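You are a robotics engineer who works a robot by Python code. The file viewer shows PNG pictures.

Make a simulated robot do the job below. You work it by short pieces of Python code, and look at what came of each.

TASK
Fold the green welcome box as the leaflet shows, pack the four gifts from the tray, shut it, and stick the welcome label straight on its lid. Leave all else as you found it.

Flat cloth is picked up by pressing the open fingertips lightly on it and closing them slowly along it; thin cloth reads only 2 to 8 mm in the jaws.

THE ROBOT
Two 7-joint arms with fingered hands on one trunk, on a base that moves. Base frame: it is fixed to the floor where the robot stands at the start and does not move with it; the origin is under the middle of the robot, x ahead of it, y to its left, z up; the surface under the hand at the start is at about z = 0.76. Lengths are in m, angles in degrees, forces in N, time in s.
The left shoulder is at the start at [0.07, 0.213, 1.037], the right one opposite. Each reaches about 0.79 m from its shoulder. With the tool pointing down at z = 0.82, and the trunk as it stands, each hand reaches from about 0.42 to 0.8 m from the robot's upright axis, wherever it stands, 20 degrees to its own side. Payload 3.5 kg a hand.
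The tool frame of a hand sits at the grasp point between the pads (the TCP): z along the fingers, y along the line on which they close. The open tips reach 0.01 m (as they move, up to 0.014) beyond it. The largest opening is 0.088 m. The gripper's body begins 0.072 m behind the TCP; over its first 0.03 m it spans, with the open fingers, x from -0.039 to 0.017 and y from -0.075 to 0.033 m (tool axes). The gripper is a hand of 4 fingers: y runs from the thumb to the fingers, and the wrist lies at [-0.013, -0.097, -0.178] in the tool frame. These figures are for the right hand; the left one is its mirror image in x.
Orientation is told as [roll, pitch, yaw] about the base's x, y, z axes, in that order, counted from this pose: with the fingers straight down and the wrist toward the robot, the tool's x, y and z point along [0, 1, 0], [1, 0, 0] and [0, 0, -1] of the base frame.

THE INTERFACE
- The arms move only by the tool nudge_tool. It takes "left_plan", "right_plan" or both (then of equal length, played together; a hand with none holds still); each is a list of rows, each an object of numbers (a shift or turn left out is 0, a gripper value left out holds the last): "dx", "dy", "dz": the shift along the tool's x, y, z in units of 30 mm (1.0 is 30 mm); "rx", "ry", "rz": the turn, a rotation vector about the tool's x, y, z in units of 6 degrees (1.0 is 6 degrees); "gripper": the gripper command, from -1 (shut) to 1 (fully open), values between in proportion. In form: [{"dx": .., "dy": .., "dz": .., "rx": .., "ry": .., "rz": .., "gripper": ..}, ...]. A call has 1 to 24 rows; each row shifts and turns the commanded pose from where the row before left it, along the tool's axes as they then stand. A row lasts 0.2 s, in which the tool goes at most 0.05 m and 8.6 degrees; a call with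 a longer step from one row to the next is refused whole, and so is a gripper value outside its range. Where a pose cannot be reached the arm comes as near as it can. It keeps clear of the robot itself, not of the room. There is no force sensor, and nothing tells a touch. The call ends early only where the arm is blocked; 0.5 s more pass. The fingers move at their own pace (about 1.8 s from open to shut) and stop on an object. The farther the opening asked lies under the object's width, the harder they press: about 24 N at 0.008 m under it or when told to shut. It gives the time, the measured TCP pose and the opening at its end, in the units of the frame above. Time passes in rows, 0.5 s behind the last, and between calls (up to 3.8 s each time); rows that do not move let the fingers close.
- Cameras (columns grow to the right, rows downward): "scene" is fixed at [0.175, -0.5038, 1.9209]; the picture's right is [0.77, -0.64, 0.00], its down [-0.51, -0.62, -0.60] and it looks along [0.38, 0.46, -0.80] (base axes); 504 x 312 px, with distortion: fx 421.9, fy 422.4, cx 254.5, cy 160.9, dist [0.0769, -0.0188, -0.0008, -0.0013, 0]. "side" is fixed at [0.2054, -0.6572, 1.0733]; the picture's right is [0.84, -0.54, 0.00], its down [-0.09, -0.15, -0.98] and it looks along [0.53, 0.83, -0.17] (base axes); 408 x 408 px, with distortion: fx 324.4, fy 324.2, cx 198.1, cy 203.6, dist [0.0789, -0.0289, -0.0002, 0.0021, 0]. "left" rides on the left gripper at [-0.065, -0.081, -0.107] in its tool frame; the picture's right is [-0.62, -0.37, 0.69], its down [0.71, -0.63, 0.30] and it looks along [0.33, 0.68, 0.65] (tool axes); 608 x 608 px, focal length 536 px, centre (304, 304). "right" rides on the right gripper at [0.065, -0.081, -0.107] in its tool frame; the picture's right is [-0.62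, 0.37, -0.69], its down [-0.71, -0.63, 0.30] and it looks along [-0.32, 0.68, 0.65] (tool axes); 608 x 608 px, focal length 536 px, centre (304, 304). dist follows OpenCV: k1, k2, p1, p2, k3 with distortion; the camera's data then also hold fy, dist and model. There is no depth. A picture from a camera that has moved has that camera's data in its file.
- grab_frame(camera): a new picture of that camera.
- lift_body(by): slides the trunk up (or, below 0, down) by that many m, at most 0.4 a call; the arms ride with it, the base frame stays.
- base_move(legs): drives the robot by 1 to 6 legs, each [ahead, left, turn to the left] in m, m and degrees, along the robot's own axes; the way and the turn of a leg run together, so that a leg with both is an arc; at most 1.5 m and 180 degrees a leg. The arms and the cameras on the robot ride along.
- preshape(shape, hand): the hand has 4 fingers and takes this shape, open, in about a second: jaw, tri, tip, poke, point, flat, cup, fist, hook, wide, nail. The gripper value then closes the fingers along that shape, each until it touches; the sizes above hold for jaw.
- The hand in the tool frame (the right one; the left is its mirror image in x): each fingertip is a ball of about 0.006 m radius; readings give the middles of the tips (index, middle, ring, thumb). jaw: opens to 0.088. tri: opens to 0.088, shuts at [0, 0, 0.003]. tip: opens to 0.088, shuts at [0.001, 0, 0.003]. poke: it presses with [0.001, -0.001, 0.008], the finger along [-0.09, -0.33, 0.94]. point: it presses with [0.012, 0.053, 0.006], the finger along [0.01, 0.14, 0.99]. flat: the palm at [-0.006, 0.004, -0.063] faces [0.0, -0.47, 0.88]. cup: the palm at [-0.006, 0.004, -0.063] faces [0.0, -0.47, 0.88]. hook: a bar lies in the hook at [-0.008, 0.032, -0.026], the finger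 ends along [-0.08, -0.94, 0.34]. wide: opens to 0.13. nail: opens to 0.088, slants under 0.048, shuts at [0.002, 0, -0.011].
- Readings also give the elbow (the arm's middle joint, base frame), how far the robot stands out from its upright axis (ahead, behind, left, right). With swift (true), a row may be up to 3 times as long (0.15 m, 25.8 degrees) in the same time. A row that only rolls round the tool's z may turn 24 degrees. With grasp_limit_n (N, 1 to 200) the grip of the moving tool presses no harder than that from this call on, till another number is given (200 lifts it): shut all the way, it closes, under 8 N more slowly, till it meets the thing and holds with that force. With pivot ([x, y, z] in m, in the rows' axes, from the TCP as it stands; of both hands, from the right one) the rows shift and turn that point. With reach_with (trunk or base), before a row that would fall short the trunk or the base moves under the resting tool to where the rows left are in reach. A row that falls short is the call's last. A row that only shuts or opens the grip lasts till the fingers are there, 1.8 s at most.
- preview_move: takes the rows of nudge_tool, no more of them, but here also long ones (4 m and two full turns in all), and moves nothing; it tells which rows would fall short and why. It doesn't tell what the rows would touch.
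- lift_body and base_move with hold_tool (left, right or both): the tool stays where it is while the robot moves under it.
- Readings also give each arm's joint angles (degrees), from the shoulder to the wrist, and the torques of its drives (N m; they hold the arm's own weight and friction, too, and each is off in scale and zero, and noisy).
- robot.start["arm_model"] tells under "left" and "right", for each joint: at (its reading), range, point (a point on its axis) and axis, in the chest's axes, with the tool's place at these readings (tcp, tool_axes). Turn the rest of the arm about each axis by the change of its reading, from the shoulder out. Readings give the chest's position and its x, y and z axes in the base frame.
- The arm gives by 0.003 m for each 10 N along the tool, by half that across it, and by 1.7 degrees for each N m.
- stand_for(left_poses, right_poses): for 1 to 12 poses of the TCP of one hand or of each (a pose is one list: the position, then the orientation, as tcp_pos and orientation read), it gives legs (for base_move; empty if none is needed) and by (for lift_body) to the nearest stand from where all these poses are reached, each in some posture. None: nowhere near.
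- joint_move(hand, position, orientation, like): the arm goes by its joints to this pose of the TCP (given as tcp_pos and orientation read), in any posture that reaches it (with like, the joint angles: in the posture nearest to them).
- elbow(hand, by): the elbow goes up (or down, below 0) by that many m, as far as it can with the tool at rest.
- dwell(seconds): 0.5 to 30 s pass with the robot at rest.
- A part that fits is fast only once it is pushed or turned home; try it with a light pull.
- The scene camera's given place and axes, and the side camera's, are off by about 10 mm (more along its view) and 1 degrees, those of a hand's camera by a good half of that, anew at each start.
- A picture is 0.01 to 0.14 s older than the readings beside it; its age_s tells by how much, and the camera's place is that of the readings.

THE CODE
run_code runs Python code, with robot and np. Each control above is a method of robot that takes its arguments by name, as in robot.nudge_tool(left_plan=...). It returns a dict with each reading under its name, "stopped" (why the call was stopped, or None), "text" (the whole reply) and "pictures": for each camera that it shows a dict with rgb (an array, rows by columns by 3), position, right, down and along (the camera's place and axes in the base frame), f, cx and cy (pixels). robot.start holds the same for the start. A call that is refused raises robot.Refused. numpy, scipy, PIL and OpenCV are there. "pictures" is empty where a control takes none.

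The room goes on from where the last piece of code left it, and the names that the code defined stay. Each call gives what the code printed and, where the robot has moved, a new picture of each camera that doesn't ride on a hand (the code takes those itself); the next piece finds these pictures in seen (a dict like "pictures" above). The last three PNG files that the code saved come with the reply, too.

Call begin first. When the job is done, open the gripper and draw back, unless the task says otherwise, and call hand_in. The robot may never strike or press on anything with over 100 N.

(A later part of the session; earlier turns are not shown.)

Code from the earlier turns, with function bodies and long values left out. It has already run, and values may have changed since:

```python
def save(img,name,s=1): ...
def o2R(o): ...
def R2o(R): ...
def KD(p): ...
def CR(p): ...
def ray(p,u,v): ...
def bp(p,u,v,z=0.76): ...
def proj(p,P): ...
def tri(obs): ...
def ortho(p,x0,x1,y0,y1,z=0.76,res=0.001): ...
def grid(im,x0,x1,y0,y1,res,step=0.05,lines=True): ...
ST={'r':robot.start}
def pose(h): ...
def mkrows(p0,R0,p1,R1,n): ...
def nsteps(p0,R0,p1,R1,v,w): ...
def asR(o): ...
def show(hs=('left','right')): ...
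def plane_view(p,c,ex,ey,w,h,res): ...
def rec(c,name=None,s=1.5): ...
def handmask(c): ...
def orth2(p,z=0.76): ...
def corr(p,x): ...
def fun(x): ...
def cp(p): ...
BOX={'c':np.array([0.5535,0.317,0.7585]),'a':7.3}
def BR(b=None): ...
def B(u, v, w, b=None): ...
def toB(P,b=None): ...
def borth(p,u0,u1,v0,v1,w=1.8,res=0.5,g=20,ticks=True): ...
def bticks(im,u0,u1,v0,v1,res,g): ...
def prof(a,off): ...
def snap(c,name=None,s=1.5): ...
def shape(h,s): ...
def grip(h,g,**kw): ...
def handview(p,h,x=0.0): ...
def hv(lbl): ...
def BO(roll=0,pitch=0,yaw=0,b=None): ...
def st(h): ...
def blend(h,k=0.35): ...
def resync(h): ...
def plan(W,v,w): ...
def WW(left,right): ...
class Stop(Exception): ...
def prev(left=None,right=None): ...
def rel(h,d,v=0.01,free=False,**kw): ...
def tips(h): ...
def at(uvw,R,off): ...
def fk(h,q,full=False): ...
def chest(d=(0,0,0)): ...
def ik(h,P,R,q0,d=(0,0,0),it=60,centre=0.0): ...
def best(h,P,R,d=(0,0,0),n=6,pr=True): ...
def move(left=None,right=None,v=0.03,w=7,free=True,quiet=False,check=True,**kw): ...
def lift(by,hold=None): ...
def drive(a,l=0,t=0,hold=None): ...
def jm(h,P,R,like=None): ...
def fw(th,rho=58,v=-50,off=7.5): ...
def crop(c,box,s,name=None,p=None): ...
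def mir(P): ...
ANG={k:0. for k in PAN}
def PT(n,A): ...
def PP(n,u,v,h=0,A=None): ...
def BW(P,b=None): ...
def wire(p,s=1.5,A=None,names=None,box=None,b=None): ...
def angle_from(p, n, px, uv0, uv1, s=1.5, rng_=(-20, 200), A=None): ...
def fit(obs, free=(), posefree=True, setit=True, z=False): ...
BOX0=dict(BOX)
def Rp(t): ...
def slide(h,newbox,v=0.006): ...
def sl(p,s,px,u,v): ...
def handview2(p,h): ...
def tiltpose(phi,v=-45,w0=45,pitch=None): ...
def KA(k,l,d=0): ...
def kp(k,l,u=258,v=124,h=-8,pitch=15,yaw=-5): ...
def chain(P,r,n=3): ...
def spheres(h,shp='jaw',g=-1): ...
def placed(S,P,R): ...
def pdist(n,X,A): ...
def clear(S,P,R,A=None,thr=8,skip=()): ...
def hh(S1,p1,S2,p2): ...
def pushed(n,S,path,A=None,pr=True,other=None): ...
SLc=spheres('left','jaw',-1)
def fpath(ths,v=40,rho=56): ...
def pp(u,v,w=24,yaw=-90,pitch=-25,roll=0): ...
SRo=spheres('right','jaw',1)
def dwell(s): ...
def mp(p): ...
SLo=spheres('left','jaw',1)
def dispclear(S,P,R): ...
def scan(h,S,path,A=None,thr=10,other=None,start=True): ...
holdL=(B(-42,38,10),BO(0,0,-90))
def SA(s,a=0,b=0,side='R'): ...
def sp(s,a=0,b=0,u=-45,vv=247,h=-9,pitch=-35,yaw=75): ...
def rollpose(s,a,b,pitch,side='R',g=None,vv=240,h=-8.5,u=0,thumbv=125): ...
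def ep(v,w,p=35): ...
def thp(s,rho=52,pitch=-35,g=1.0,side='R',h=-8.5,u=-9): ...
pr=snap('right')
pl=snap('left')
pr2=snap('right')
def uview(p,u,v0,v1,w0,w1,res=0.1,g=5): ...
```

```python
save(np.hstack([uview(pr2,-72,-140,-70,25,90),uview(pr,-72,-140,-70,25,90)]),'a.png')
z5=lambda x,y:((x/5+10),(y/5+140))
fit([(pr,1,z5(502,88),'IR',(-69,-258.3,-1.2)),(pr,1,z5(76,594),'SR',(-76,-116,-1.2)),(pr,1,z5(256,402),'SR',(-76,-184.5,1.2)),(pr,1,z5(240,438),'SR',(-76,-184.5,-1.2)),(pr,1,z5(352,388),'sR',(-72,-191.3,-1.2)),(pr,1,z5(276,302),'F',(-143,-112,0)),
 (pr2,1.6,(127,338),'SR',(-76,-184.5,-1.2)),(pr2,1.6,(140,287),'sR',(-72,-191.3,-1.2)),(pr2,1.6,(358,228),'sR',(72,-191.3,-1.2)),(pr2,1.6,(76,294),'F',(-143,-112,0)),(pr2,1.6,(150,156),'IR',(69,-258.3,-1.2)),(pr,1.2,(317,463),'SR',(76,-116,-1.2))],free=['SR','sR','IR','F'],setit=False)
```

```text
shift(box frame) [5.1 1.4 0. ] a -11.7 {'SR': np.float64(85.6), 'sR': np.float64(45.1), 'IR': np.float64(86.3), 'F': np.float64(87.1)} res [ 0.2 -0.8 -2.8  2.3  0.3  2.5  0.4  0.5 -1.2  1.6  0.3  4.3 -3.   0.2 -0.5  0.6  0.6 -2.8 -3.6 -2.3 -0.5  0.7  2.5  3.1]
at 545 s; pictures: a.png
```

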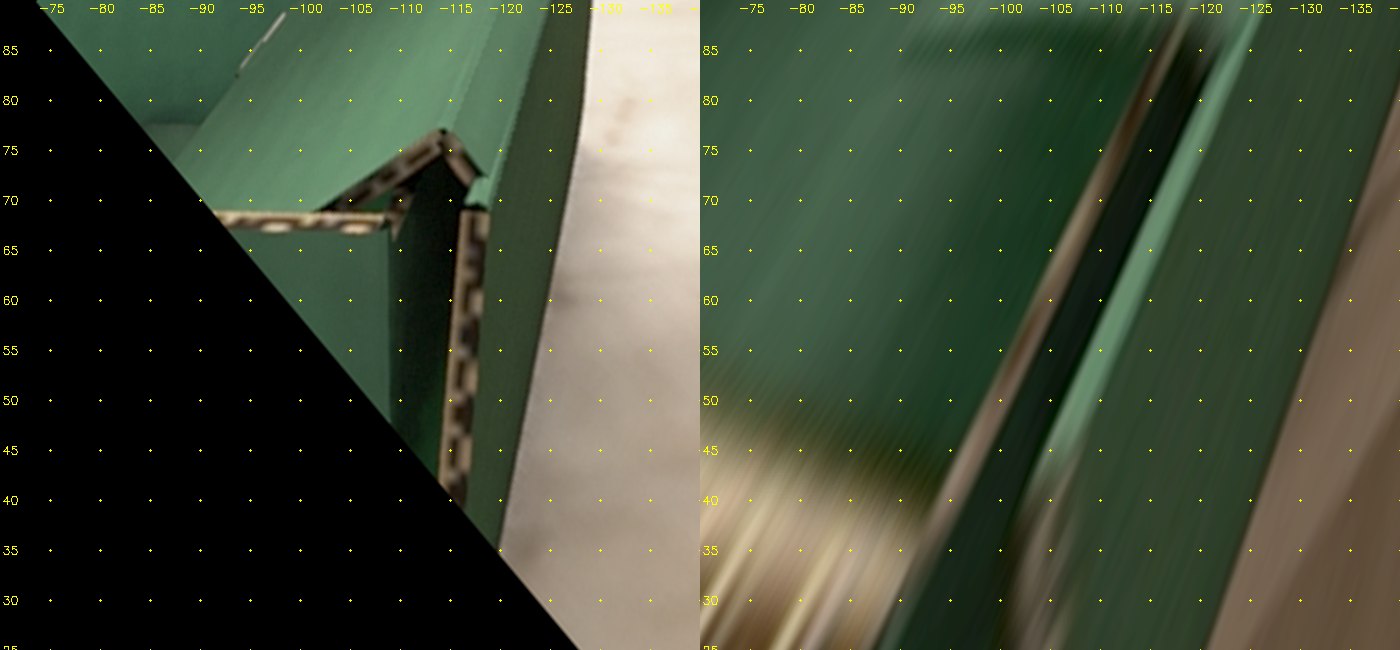

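```python
BOX['c']=B(5.1,1.4,0);BOX['a']=-11.7;ANG.update(SA(85.6,45,86));ANG['F']=88;ANG['K']=84
seq=[(90,90,20,-20,0.3),(90,90,40,-15,None),(90,90,52,-11,None),(90,90,62,-8,None),(90,90,72,-4,None),(90,90,82,0,None)]
RP=[rollpose(s,a,b,p,g=g,thumbv=tv,u=24) for (s,a,b,p,g),tv in zip(seq,(128,126,124,123,123,123))]
pre=rollpose(90,90,0,-20,g=0.45,u=24);pre=(pre[0]+BR()@np.array([0,-0.004,0.025]),pre[1],0.45)
sq=(B(15,-111,22),BO(0,0,90));pl_=(B(-48,-106,84),BO(0,0,-90))
print(hh(spheres('right','jaw',-0.8),sq,SLc,pl_),clear(SLc,*pl_,A=SA(90,68,112)),clear(spheres('right','jaw',-0.8),*sq,A=SA(90,68,112),thr=15))
path=[(B(-60,-200,130),BO(0,-15,40),0.45),(B(5,-130,135),BO(0,-20,85)),pre]
scan('right',spheres('right','jaw',0.45),path,other=(SLo,holdL))
move(right=path)
move(right=(RP[0][0]+BR()@np.array([0,-0.004,0.0]),RP[0][1],0.4),v=0.005,free=False)
for i in range(1,6):
    move(right=RP[i],v=0.004,free=False,quiet=True);print(round(RP[i][2],2),tips('right')[[1,3]].tolist())
move(right=sq,v=0.003,free=False);grip('right',-1,grasp_limit_n=10);print(tips('right').tolist())
rel('left',[0,0,26],v=0.006,free=True)
move(left=[(B(-35,20,40),None),(B(-35,10,110),None)],v=0.015)
move(left=(B(-48,-70,115),BO(0,0,-90),-1));grip('left',-1)
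pl=snap('left');pr=snap('right');ANG.update(SA(90,68,112))
save(np.hstack([wire(pl,1.2,names=['SR','sR','IR','F']),wire(pr,1.2,names=['SR','sR','F'])]),'a.png')
```

```text
(17, 'collar', 'palm') ['eFR/index 6', 'SR/index 4', 'sR/index 0', 'IR/index 0'] ['base/index 10', 'eFR/index 11', 'eKR/thumb 3', 'SR/thumb -1', 'sR/thumb 7', 'IR/ring -0', 'table/index 12']
scan {'SR/thumb': (10.0, 2), 'sR/thumb': (10.0, 2)}
r [  12.1 -101.7   93.2] [  0.1 -20.   90.3] err [-2.9 -1.1 -0.2] 0.3deg gap 0.0654 tq [23.08, 0.54, 4.8, -1.41, -1.57]
r [ 15.6 -98.   52. ] [  0.  -19.9  90.1] err [ 0.6 -0.5 -0.3] 0.1deg gap 0.063 tq [22.61, 0.44, 4.57, -1.75, -1.64]
0.14 [[25.5, -67.9, 44.7], [16.5, -128.4, 28.7]]
-0.07 [[24.1, -69.9, 36.6], [15.2, -123.4, 27.0]]
-0.25 [[24.6, -83.2, 29.1], [14.8, -122.5, 25.9]]
-0.42 [[25.1, -93.0, 25.6], [16.1, -122.7, 24.0]]
r [  15.9 -112.1   23.6] [-0.1  0.1 89.6] err [ 0.9 -3.8 -2.4] 0.4deg gap 0.0161 tq [22.95, -1.31, 4.67, -1.56, -2.37]
-0.6 [[25.1, -102.3, 22.4], [15.4, -121.9, 22.9]]
r [  15.8 -111.3   21.7] [ 0.   0.2 89.7] err [ 0.8 -0.3 -0.3] 0.4deg gap 0.0149 tq [23.29, 0.89, 4.21, -2.2, -0.85]
[[10.8, -102.7, 19.0], [24.5, -101.7, 20.0], [38.2, -102.9, 22.0], [15.4, -120.7, 19.9]]
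l [-48.8  35.6  22.1] [ -0.   -0.3 -88.6] err [-0.8  0.2  0.1] 0.2deg gap 0.0804 tq [10.37, 1.29, 1.71, -3.93, -0.92]
l [-33.3   9.2 111.6] [  0.1  -0.3 -88.6] err [ 1.7 -0.8  1.6] 0.2deg gap 0.0803 tq [10.28, 2.61, 1.91, -5.02, -0.98]
l [-48.2 -71.6 113.6] [ -0.1   0.  -89.7] err [-0.2 -1.6 -1.4] 0.3deg gap 0.0489 tq [9.99, 3.97, 2.07, -5.05, -1.01]
at 567 s; pictures: scene, side, a.png
```

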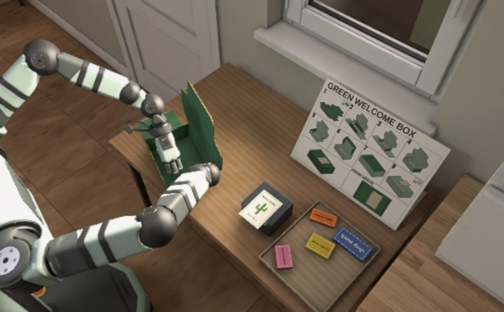

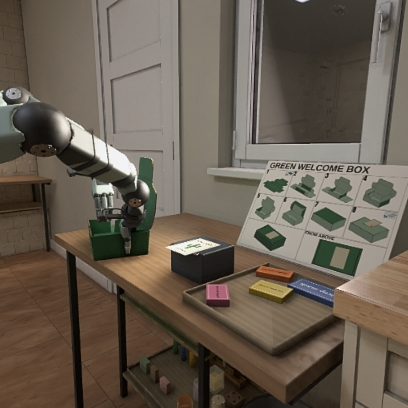

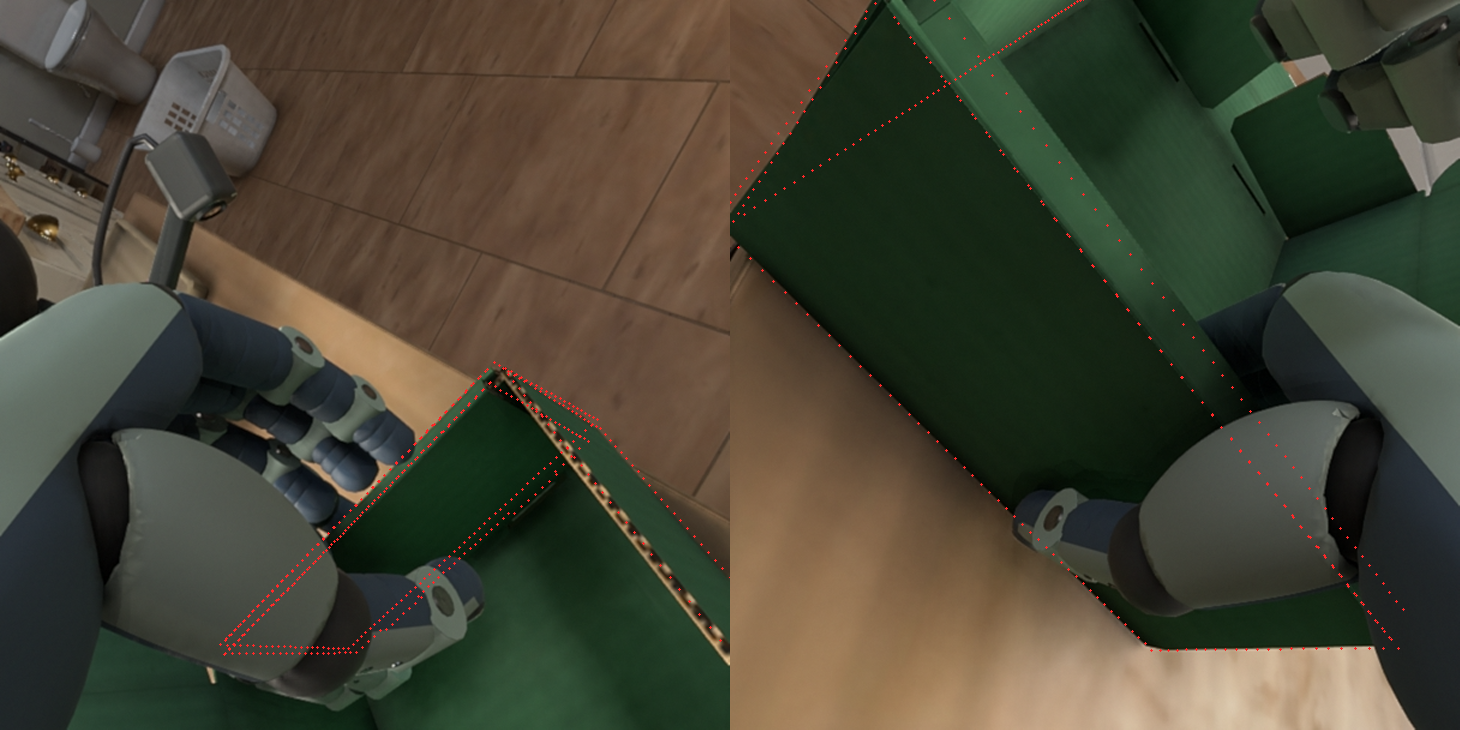

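```python
grip('left',-1,grasp_limit_n=20);print(ST['r']['left_finger_gap'],ST['r']['left_fingertips'])
move(left=(B(-48,-105,95),None),v=0.01)
ims=[crop('left',(380,250,608,608),2)];ims2=[crop('right',(20,0,330,330),2)]
for w in (84,79,74,68,62):
    move(left=(B(-48,-105,w),None),v=0.003,free=False);print(tips('left')[[0,1,3]].tolist())
    if w in(74,62): ims.append(crop('left',(380,250,608,608),2));ims2.append(crop('right',(20,0,330,330),2))
save(np.hstack(ims),'a.png');save(np.hstack(ims2),'b.png',0.8)
```

```text
0.0001 [[-0.004, 0.0025, 0.0045], [0.0089, 0.0026, 0.0029], [0.0228, 0.0017, 0.0001], [-0.0004, -0.0053, 0.003]]
l [ -47.  -105.7   94.7] [ -0.1   0.  -89.7] err [ 1.  -0.7 -0.3] 0.2deg gap 0.0001 tq [9.89, 4.34, 1.86, -5.01, -1.02]
l [ -46.6 -105.3   84.7] [  0.   -0.1 -89.6] err [ 1.4 -0.3  0.7] 0.3deg gap 0.0001 tq [9.42, 3.07, 1.25, -3.22, -0.57]
[[-51.8, -107.3, 81.2], [-38.8, -106.5, 82.9], [-44.9, -103.9, 83.9]]
l [ -46.4 -106.5   85.8] [  0.1  -0.4 -89.7] err [ 1.6 -1.5  6.8] 0.4deg gap 0.0001 tq [6.57, 3.14, -1.28, -2.18, 0.74]
[[-51.0, -107.8, 82.3], [-38.5, -107.7, 84.0], [-44.7, -105.1, 85.0]]
l [ -47.4 -107.4   84.6] [  0.2  -0.6 -89.7] err [ 0.6 -2.4 10.6] 0.7deg gap 0.0001 tq [4.59, 0.89, -2.49, -0.13, 1.59]
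[[-52.9, -106.8, 81.4], [-39.6, -108.6, 82.8], [-45.7, -106.0, 83.8]]
l [ -47.6 -108.2   82.3] [  0.3  -0.7 -89.7] err [ 0.4 -3.2 14.3] 0.8deg gap 0.0001 tq [3.02, 0.11, -3.65, 0.85, 2.3]
[[-52.9, -106.2, 80.7], [-39.5, -108.3, 80.7], [-45.2, -107.4, 81.7]]
l [ -47.6 -108.3   82. ] [  0.5  -0.9 -89.7] err [ 0.4 -3.3 20. ] 1.1deg gap 0.0001 tq [0.1, 0.59, -6.72, 2.27, 3.99]
[[-52.9, -106.3, 80.4], [-39.5, -108.4, 80.5], [-45.2, -107.5, 81.4]]
at 575 s; pictures: scene, side, a.png, b.png
```

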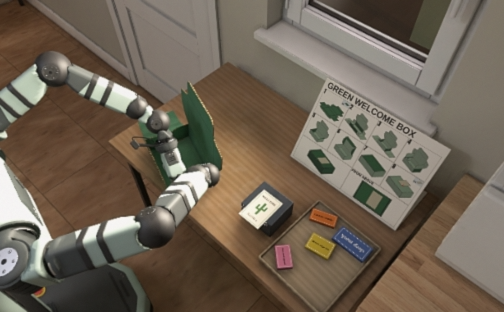

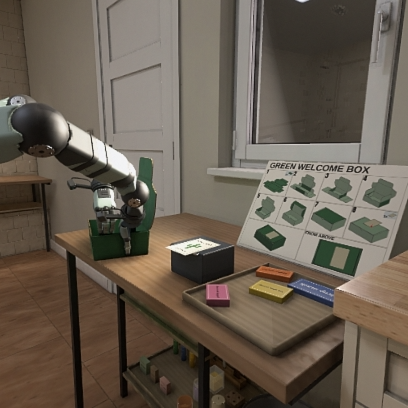

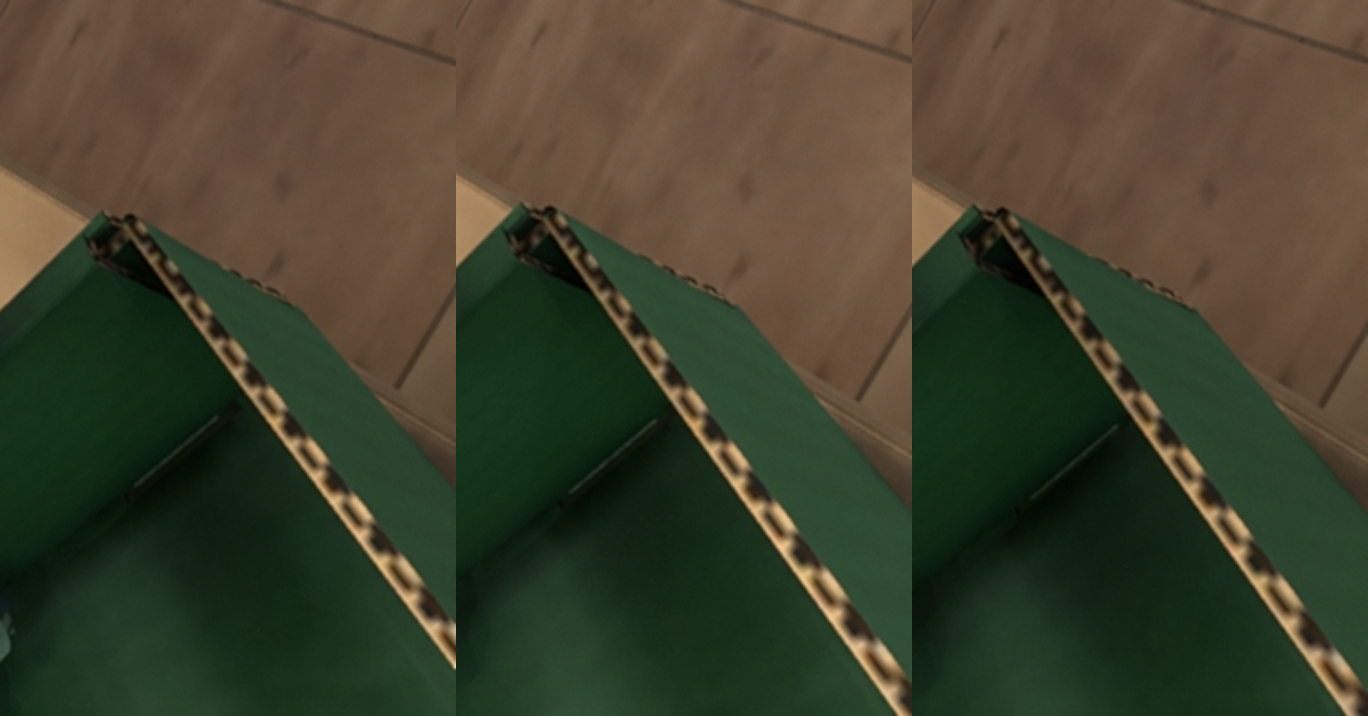

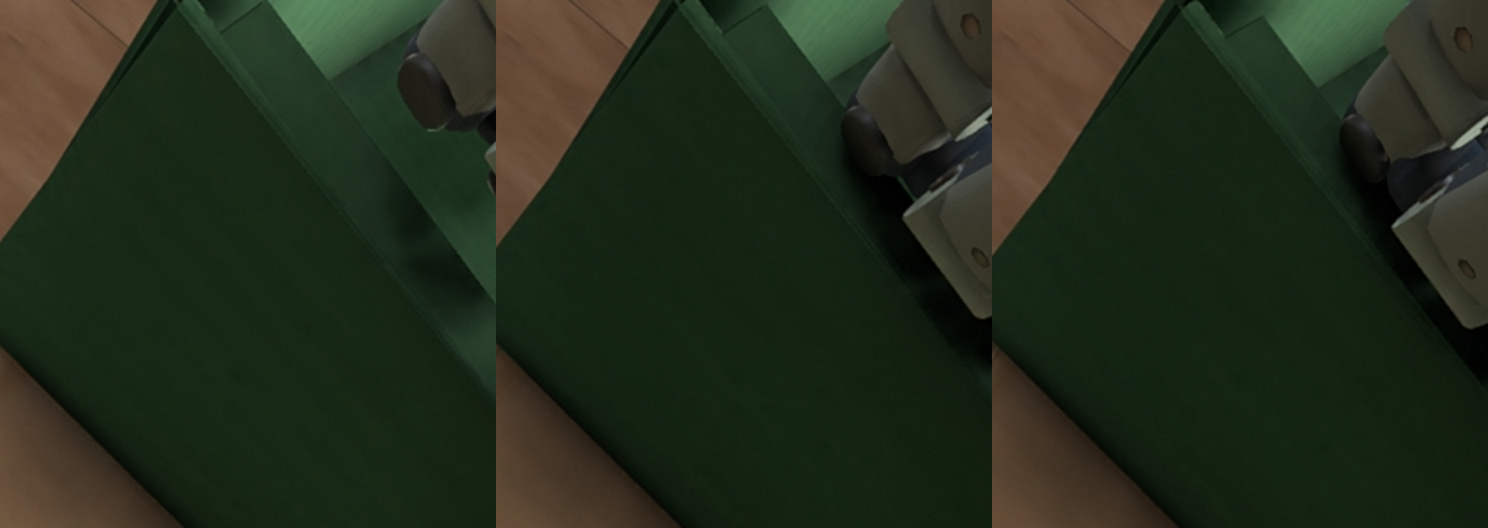

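```python
move(left=(B(-48,-105,57),None),v=0.003,free=False);dwell(3)
ims=[crop('left',(380,330,608,608),2)]
grip('right',-0.2);dwell(1);ims.append(crop('left',(380,330,608,608),2))
move(left=(B(-48,-105,92),None),v=0.004,free=False);dwell(1);ims.append(crop('left',(380,330,608,608),2))
save(np.hstack(ims),'a.png');snap('right','r.png',1.2);
```

```text
l [ -46.1 -108.5   80. ] [  0.9  -0.9 -90. ] err [ 1.9 -3.5 23. ] 1.3deg gap 0.0001 tq [-1.71, -0.88, -7.47, 4.35, 4.75]
l [ -47.8 -105.8   91.5] [ -0.1   0.1 -89.7] err [ 0.2 -0.8 -0.5] 0.2deg gap 0.0001 tq [9.95, 4.6, 1.93, -4.53, -0.96]
at 585 s; pictures: scene, side, a.png, r.png
```

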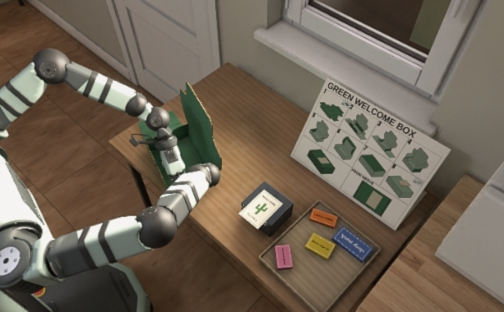

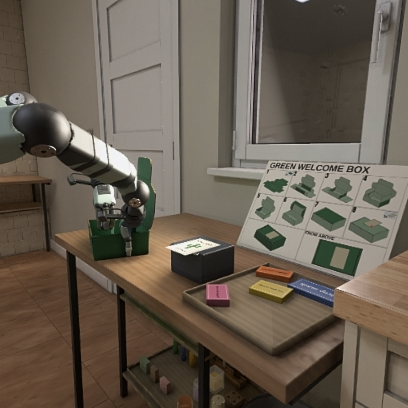

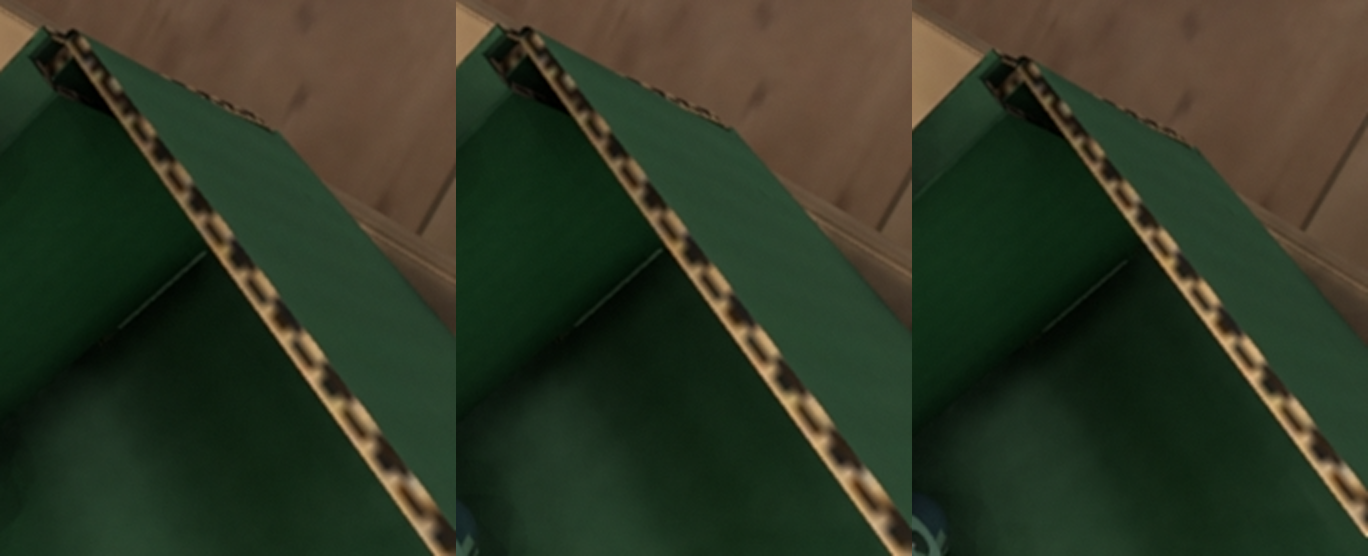

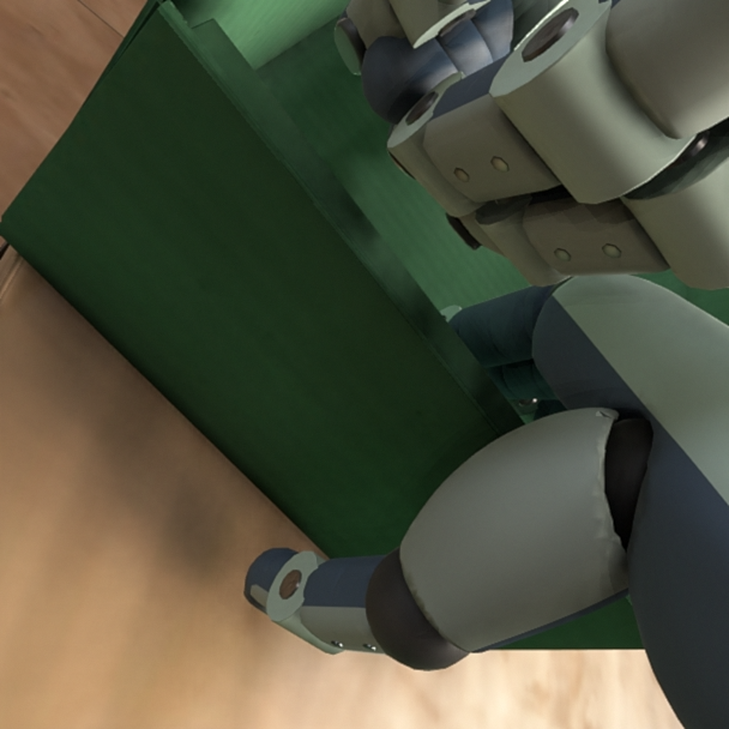

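```python
move(left=(B(-35,-10,110),None),v=0.02)
rel('right',[0,0,85],v=0.012,free=True);move(right=(B(-20,-230,160),BO(0,0,60)))
ANG.update(SA(90,90,90))
path=[(B(-5,-5,100),BO(0,5,-75)),(B(-5,-25,45),BO(0,5,-75))]
scan('left',SLc,path)
move(left=path,v=0.015)
pl=snap('left');im=np.clip((pl['rgb']/255.)**0.55*255,0,255).astype(np.uint8);q=dict(pl);q['rgb']=im
save(wire(q,1.8,names=[]),'a.png')
def gam(p,g=0.55):
    q=dict(p);q['rgb']=np.clip((p['rgb']/255.)**g*255,0,255).astype(np.uint8);return q
save(borth(gam(pl),-75,75,-125,-85,w=2.2,res=0.15,g=10),'b.png')
```

```text
l [-34.  -11.2 109.4] [ -0.1   0.1 -89.7] err [ 1.  -1.2 -0.6] 0.2deg gap 0.0001 tq [10.3, 1.89, 1.83, -4.76, -0.9]
r [  15.  -113.4  105.9] [ 0.   0.2 89.7] err [ 0.  -2.4 -1.1] 0.4deg gap 0.0354 tq [22.8, 0.32, 4.2, -2.41, -1.09]
r [ -18.5 -228.1  158.9] [-0.1 -0.1 59.8] err [ 1.5  1.9 -1.1] 0.2deg gap 0.0354 tq [16.22, -2.64, 4.64, -2.63, -1.2]
scan {}
l [ -5.9 -23.2  46.1] [  0.   5. -75.] err [-0.9  1.8  1.1] 0.0deg gap 0.0001 tq [11.12, 3.38, 1.67, -4.36, -0.95]
at 593 s; pictures: scene, side, a.png, b.png
```

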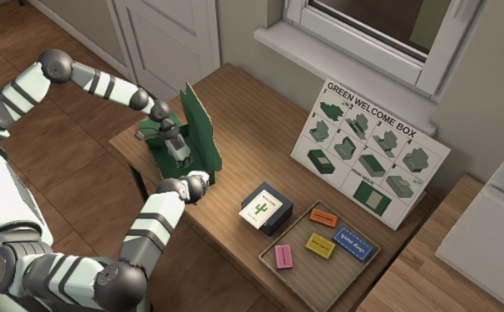

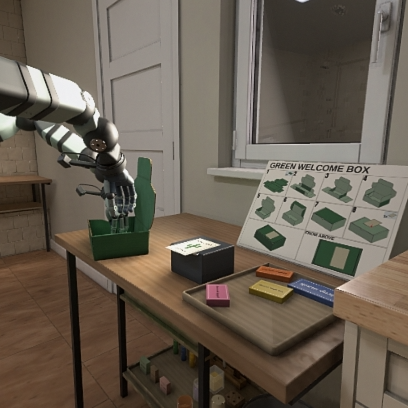

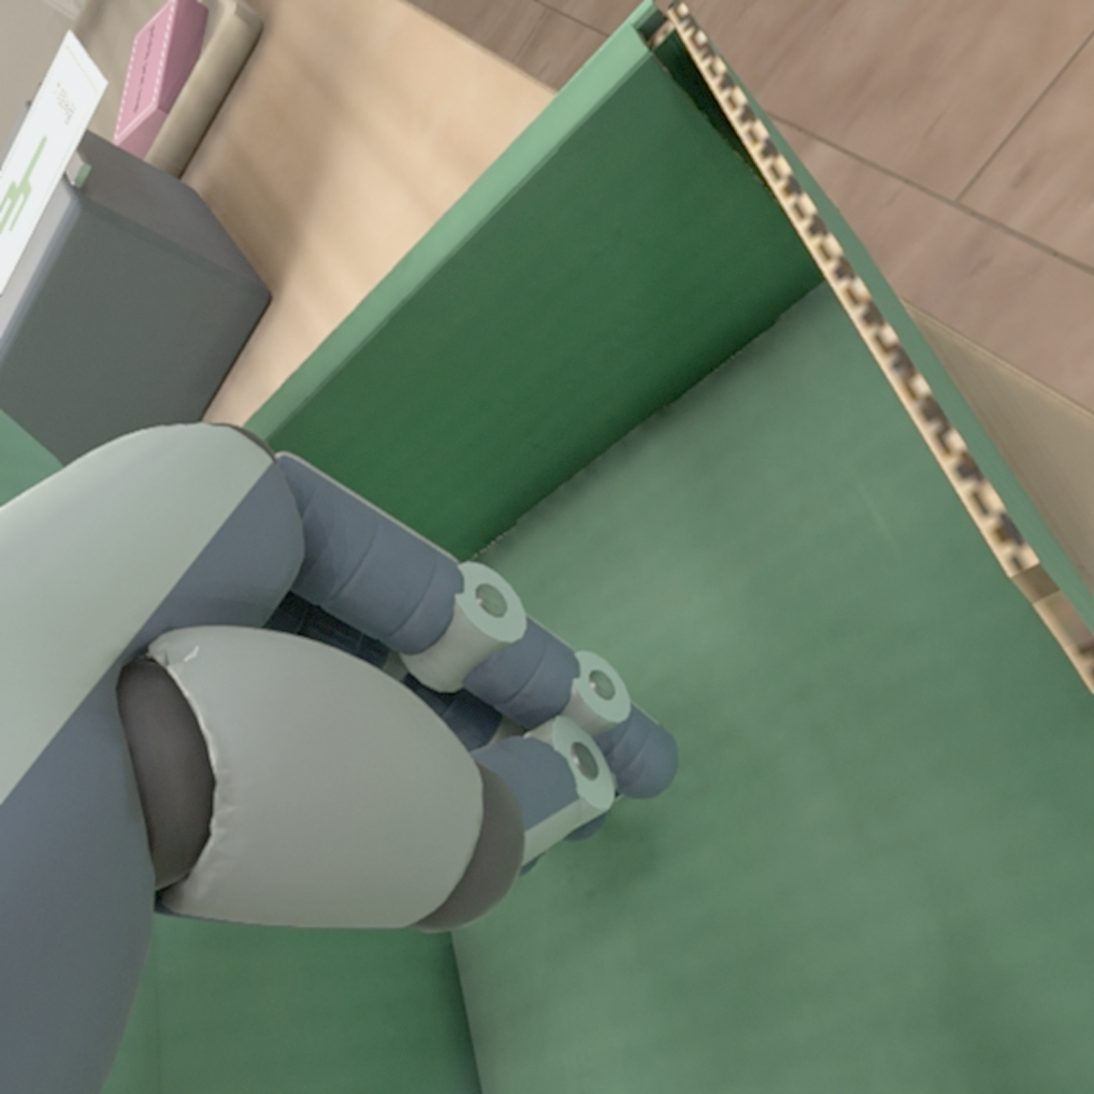

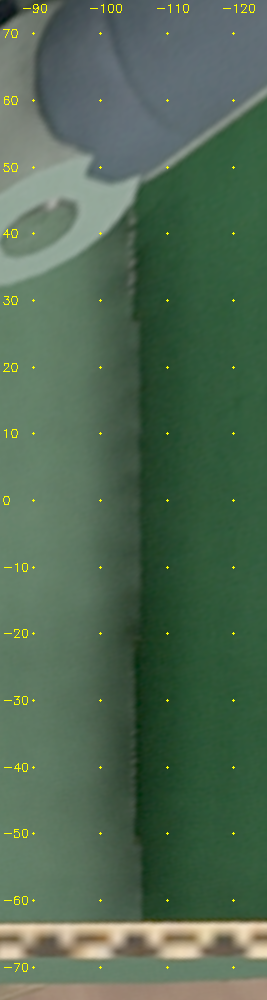

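```python
move(left=[(B(-5,-5,100),BO(0,5,-75)),(B(-10,200,150),BO(0,5,-60))])
move(right=[(B(-5,-150,125),BO(0,0,90),-0.2),(B(-5,-111,105),None)]);move(right=(B(-5,-111,45),None),v=0.012)
grip('right',-1,grasp_limit_n=20);print(tips('right').tolist())
slide('right',{'c':B(-25,38,0,BOX0),'a':0.0})
grip('right',-0.2);rel('right',[0,0,70],v=0.015,free=True)
move(right=(B(-20,-90,150),BO(0,5,65)),left=(B(-10,230,140),BO(0,5,-65)))
pr=snap('right');pl=snap('left')
save(np.hstack([wire(pl,1.2),wire(pr,1.2)]),'a.png');
```

```text
l [-10.6 200.4 152.1] [  0.    4.8 -60. ] err [-0.6  0.4  2.1] 0.2deg gap 0.0001 tq [9.59, -1.87, 1.72, -4.98, -0.8]
r [  -6.2 -112.2  105.6] [ 0.2  0.2 90. ] err [-1.2 -1.2  0.6] 0.3deg gap 0.0354 tq [22.29, 0.43, 4.32, -2.51, -1.27]
r [  -4.3 -111.4   44.9] [ 0.1  0.2 90. ] err [ 0.7 -0.4 -0.1] 0.1deg gap 0.0354 tq [23.22, 0.37, 4.43, -2.32, -1.09]
[[-8.0, -104.5, 42.0], [3.9, -105.0, 42.5], [18.5, -104.8, 43.9], [-5.4, -121.0, 43.4]]
r [ 11.8 -69.4  46.8] [  0.    0.2 101.6] err [1.2 0.2 1.8] 0.2deg gap 0.0039 tq [23.73, 0.44, 3.84, -2.8, -1.21]
r [  -5.8 -110.4  116.9] [ 0.   0.3 89.8] err [-1.   0.7  1.9] 0.3deg gap 0.0334 tq [24.25, 0.34, 3.46, -3.28, -1.1]
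l [-10.6 230.5 137.3] [  0.    5.  -65.5] err [-0.6  0.5 -2.7] 0.5deg gap 0.0001 tq [8.73, -3.4, 1.78, -4.58, -0.82]
r [-22.  -91.7 148.2] [ 0.1  4.9 64.8] err [-2.  -1.7 -1.8] 0.3deg gap 0.0334 tq [22.54, 1.18, 4.59, -2.88, -1.09]
at 609 s; pictures: scene, side, a.png
```

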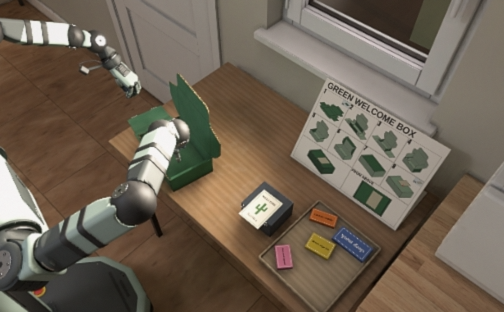

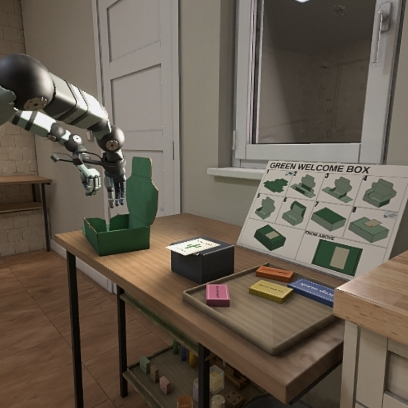

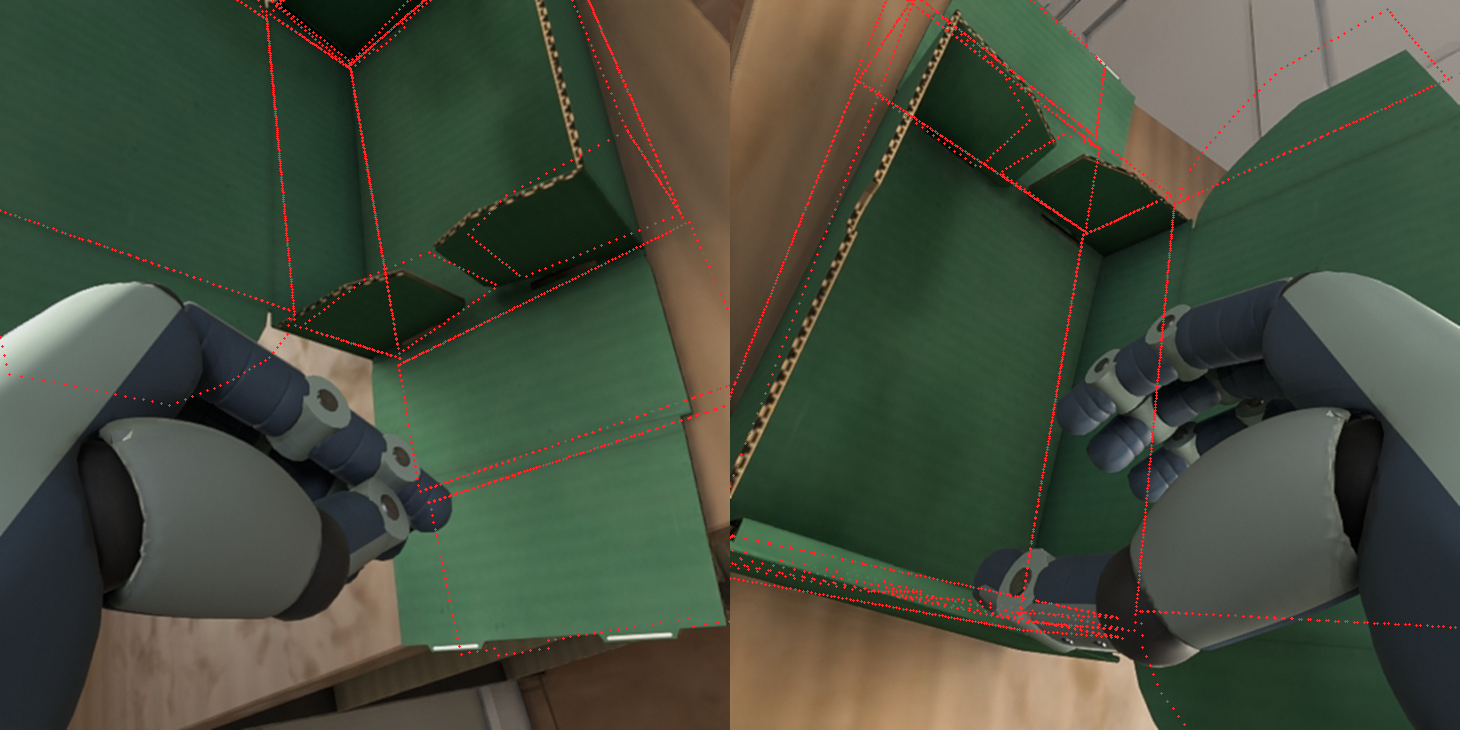

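```python
fit([(pl,1.2,(402,644),'IL',(69,258.3,1)),(pl,1.2,(725,625),'IL',(-69,258.3,1)),(pl,1.2,(692,411),'SL',(-76,184.5,1)),(pl,1.2,(372,362),'SL',(76,118,1)),(pr,1.2,(372,255),'base',(73.3,110.8,1.2)),
 (pl,1.2,(436,247),'eFL',(-126,182)),(pl,1.2,(581,168),'F',(-143,112)),(pl,1.2,(402,272),'eKL',(126,182)),(pl,1.2,(465,300),'eKL',(79,182)),(pr,1.2,(228,13),'F',(-143,112)),(pr,1.2,(324,140),'eFL',(-126,182)),(pr,1.2,(355,156),'eKL',(126,182)),(pr,1.2,(676,50),'DL',(261,164.5)),(pr,1.2,(30,430),'F',(-143,-100),(-143,100)),(pl,1.2,(270,316),'K',(144,104.5))],free=['F','K','lid','eFL','eKL'])
print(toB(BOX['c'],BOX0),[toB(B(u,258,0),BOX0).round() for u in(-69,69)])
save(np.hstack([wire(pl,1.0),wire(pr,1.0)]),'a.png');
```

```text
shift(box frame) [ 8.8 -0.8  0. ] a -4.7 {'F': np.float64(87.6), 'K': np.float64(85.1), 'lid': np.float64(0.6), 'eFL': np.float64(96.5), 'eKL': np.float64(92.9)} res [ 1.1  0.7  1.9 -0.  -0.9 -0.6 -1.3  5.5 -0.5  2.3 -2.1  1.1 -1.5 -0.4 -1.8 -1.8  1.5  1.  -0.8 -1.7  1.4  2.5  0.4 -1.1  1.7 -0.9  2.   0.2 -3.9]
[-16.405   36.0558   0.    ] [array([-30., 303.,   0.]), array([105., 274.,   0.])]
at 609 s; pictures: a.png
```

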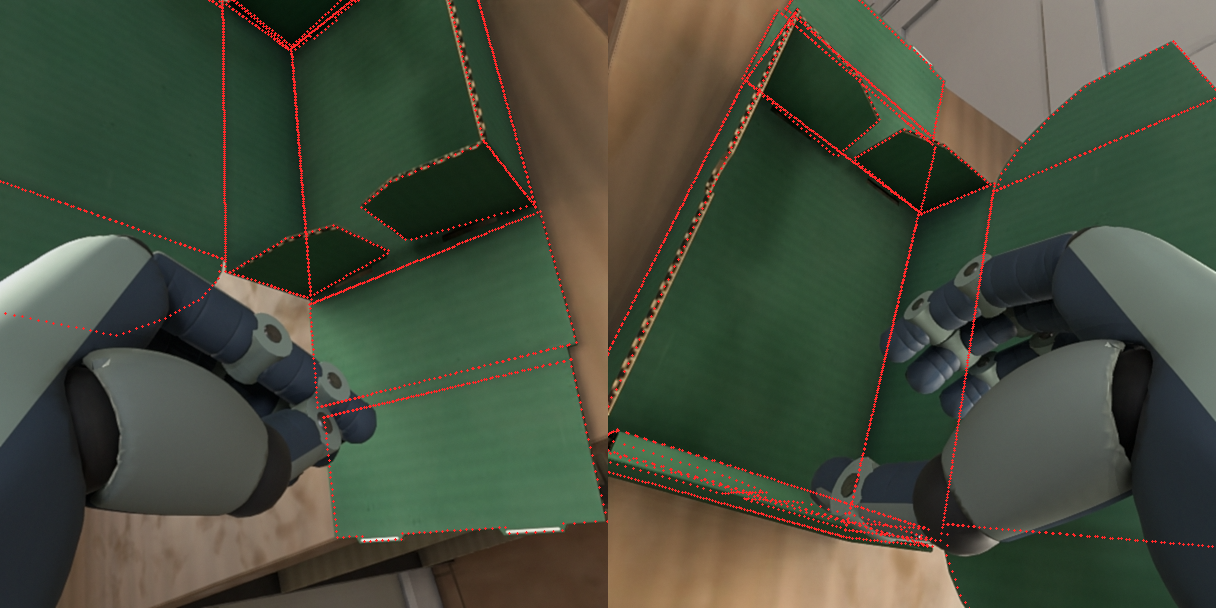

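```python
drive(0.025,0.06,0)
holdR=(B(-42,-38,10),BO(0,0,90))
path=[(B(-30,-38,110),BO(0,0,90),1.0),(B(-42,-38,100),None),(B(-42,-38,24),None)];scan('right',SRo,path)
move(right=path[:2]);grip('right',1.0);move(right=path[2],v=0.012);move(right=(B(-42,-38,2),None),v=0.006,free=False)
gg=0.4;S_=spheres('left','jaw',gg);fo=[0.009,0.0368,0.003]
def epl(v,w,p=20): return at((0,v,w),BO(0,p,-90),fo)+(gg,)
path=[epl(70,130),epl(75,80),epl(85,38),epl(95,36),epl(108,36)]
scan('left',S_,path[:4],other=(SRo,holdR))
move(left=path[0]);grip('left',gg);move(left=path[1:4],v=0.01);move(left=path[4],v=0.003,free=False);dwell(1);print(tips('left').tolist())
move(left=[path[3],path[2],path[1],path[0]],v=0.01,free=False)
move(left=(B(-10,230,140),BO(0,5,-65)))
ANG['eFL']=90;ANG['eKL']=90
pl=snap('left');save(wire(pl,1.4),'a.png')
```

```text
drive [0.0027, 0.3739, -3.4] None []
scan {}
r [-42.1 -38.7 101.9] [ 0.  -0.2 90.1] err [-0.1 -0.7  1.9] 0.2deg gap 0.0831 tq [20.37, 0.97, 4.17, -2.67, -1.23]
r [-43.7 -39.7  23.4] [ 0.1 -0.2 90. ] err [-1.7 -1.7 -0.6] 0.2deg gap 0.0832 tq [22.51, 1.18, 4.27, -1.69, -1.28]
r [-41.9 -35.3  11. ] [-0.6 -1.8 90.1] err [0.1 2.7 9. ] 1.8deg gap 0.0816 tq [9.65, -0.25, 0.0, -1.74, 1.57]
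scan {'eFL/index': (3.0, 3), 'eKL/ring': (7.0, 3)}
l [ -8.7 104.5 144.3] [ -0.1  20.  -90.3] err [ 0.3  0.9 -1.1] 0.3deg gap 0.064 tq [10.21, 2.89, 0.59, -5.37, -0.53]
l [-10.  128.2  51.3] [  0.   20.1 -89.8] err [-1.  -0.3 -0.1] 0.2deg gap 0.064 tq [10.8, 1.94, 0.71, -4.41, -0.54]
l [ -6.9 141.2  52.4] [  0.   19.8 -89.9] err [ 2.1 -0.3  1. ] 0.2deg gap 0.064 tq [10.19, 1.94, 0.48, -5.18, -0.56]
[[-11.9, 107.7, 36.1], [2.7, 107.5, 36.8], [15.3, 106.2, 39.8], [-7.6, 176.9, 61.8]]
l [ -6.5 102.9 146.5] [ -0.2  19.9 -89.8] err [ 2.5 -0.6  1.1] 0.3deg gap 0.064 tq [10.18, 2.55, 0.62, -5.49, -0.52]
l [ -7.2 231.2 140.6] [ -0.3   4.9 -64.9] err [2.8 1.2 0.6] 0.3deg gap 0.064 tq [9.02, -2.77, 1.85, -4.48, -0.75]
at 630 s; pictures: scene, side, a.png
```

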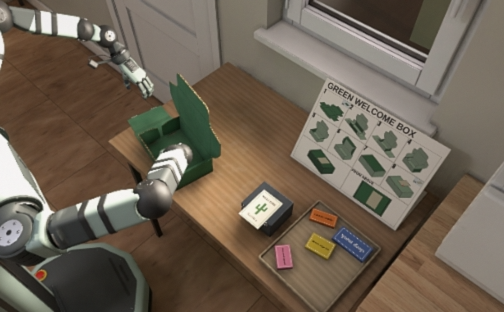

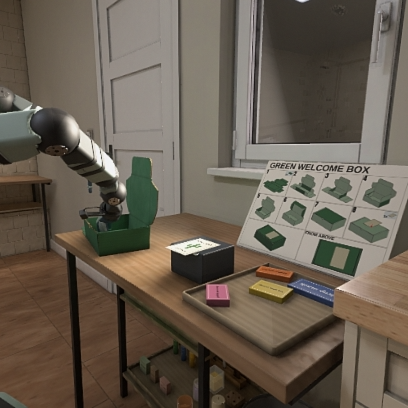

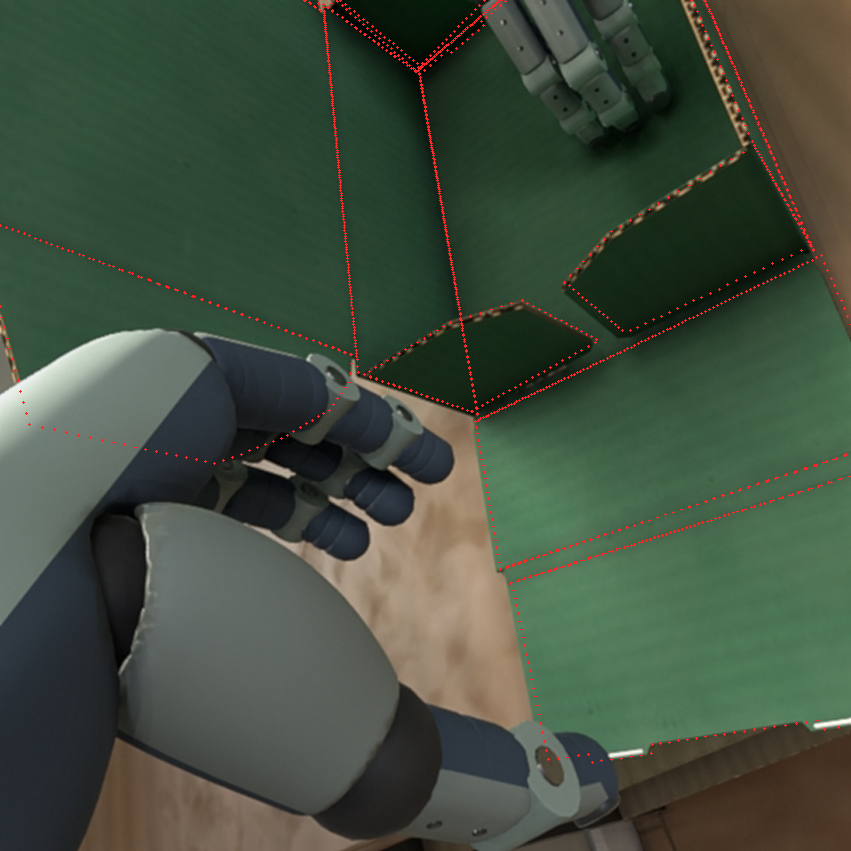

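```python
move(left=(B(-40,255,110),BO(0,-15,-70)))
shape('left','nail');grip('left',0);THL=np.array(ST['r']['left_fingertips'][3]);print(THL)
def spl(s,a=0,b=0,u=-45,vv=247,h=-9,pitch=-35,yaw=-75): return at(PP('IL',u,vv,h,SA(s,a,b,'L')),BO(0,pitch,yaw),THL)
p1=[at((-48,285,40),BO(0,-35,-75),THL),at((-48,280,-12),BO(0,-35,-75),THL),at((-48,251,-12),BO(0,-35,-75),THL)]
p2=[spl(s,u=np.interp(s,[5,40],[-48,-15])) for s in (4,10,20,30,40,50,60,70,80,88)]
p3=[spl(90,a,0,u=-10,vv=246,pitch=np.interp(a,[0,70],[-35,-22]),yaw=-80) for a in (0,15,30,45,60,75)]
prev(left=p1+p2+p3)
move(left=p1[0]);move(left=p1[1:],v=0.01)
move(left=p2[:6],v=0.007,free=False)
ANG['SL']=48;a=wire(snap('left'),1.0);save(a,'a.png')
```

```text
l [-40.8 255.2 111.6] [  0.1 -14.9 -69.9] err [-0.8  0.2  1.6] 0.2deg gap 0.064 tq [7.35, -4.94, 3.14, -3.44, -1.21]
[-0.0015 -0.0288 -0.0104]
every row is in reach
left fingertips at the last pose, as now bent (base frame): [[0.534, 0.357, 0.875], [0.538, 0.397, 0.889], [0.551, 0.403, 0.894], [0.529, 0.41, 0.853]]
l [-37.4 259.1  47.8] [  0.  -35.3 -75. ] err [ 1.5  2.3 -0.2] 0.3deg gap 0.0439 tq [7.7, -0.16, 3.09, -1.67, -1.25]
l [-38.5 219.5  -4.8] [  0.  -35.1 -75. ] err [ 0.4 -3.3 -0.8] 0.1deg gap 0.0439 tq [8.6, 2.05, 2.28, -1.27, -1.24]
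l [ -6.  176.4 103.7] [  0.1 -35.  -74.8] err [-0.1 -2.3 -0.2] 0.2deg gap 0.0442 tq [8.92, -1.41, 3.65, -1.83, -1.58]
at 645 s; pictures: scene, side, a.png
```

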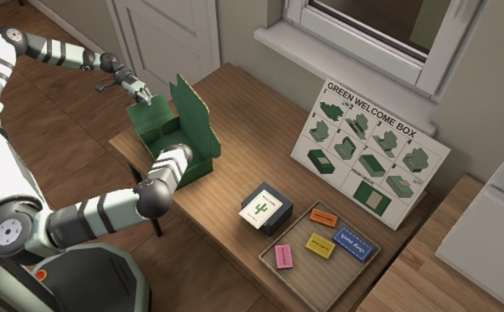

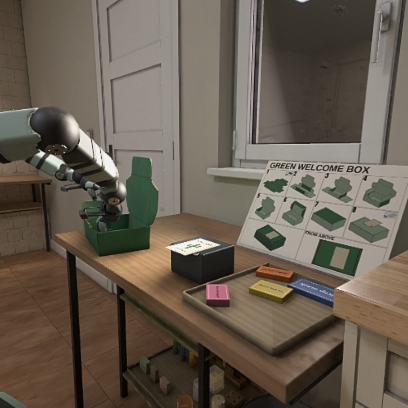

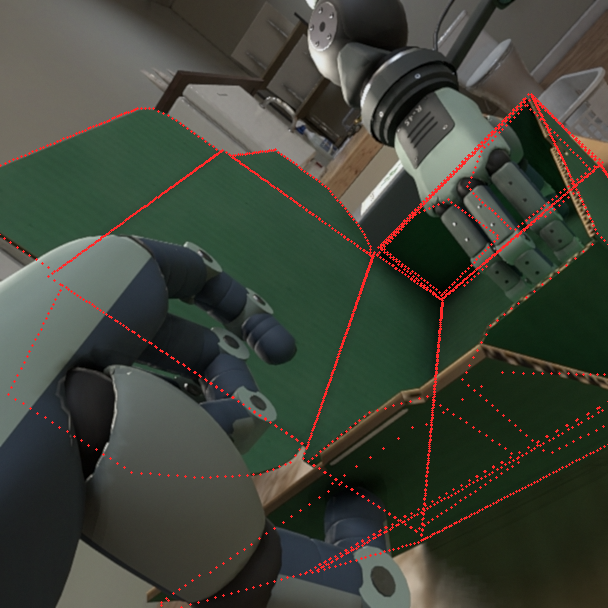

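```python
move(left=p2[6:]+p3[:1],v=0.007,free=False)
move(left=p3[1:],v=0.005,free=False);dwell(1)
ANG.update(SA(90,73,0,'L'));a=wire(snap('left'),1.0)
move(left=[spl(s,a_,0,u=-10,vv=248,h=-12,pitch=-25,yaw=-80) for s,a_ in ((90,55),(85,42),(72,36),(58,33),(45,28))],v=0.008,free=False)
move(left=(B(-20,215,165),BO(0,-10,-75)))
shape('left','jaw');ANG.update(SA(56,43,0,'L'))
pl=snap('left');save(np.hstack([a,wire(pl,1.0)]),'a.png');save(wire(gam(snap('right')),1.3,names=[]),'b.png')
```

```text
l [ -3.1  94.6 139. ] [  0.  -35.1 -79.8] err [ 0.3 -1.1 -0.5] 0.2deg gap 0.0437 tq [9.42, -0.79, 3.88, -2.17, -1.52]
l [-4.3 28.7 96.6] [  0.  -21.8 -79.8] err [-1.1  0.1  0.8] 0.3deg gap 0.0442 tq [9.82, 0.81, 2.82, -1.98, -1.24]
l [ -2.3 164.5 110.8] [  0.2 -24.6 -80.3] err [ 1.  -0.1  1. ] 0.5deg gap 0.0435 tq [9.09, -1.2, 2.98, -2.93, -1.28]
l [-22.1 214.3 165.1] [ -0.1 -10.  -74.7] err [-2.1 -0.7  0.1] 0.3deg gap 0.0435 tq [8.28, -3.43, 2.96, -4.54, -1.14]
at 664 s; pictures: scene, side, a.png, b.png
```

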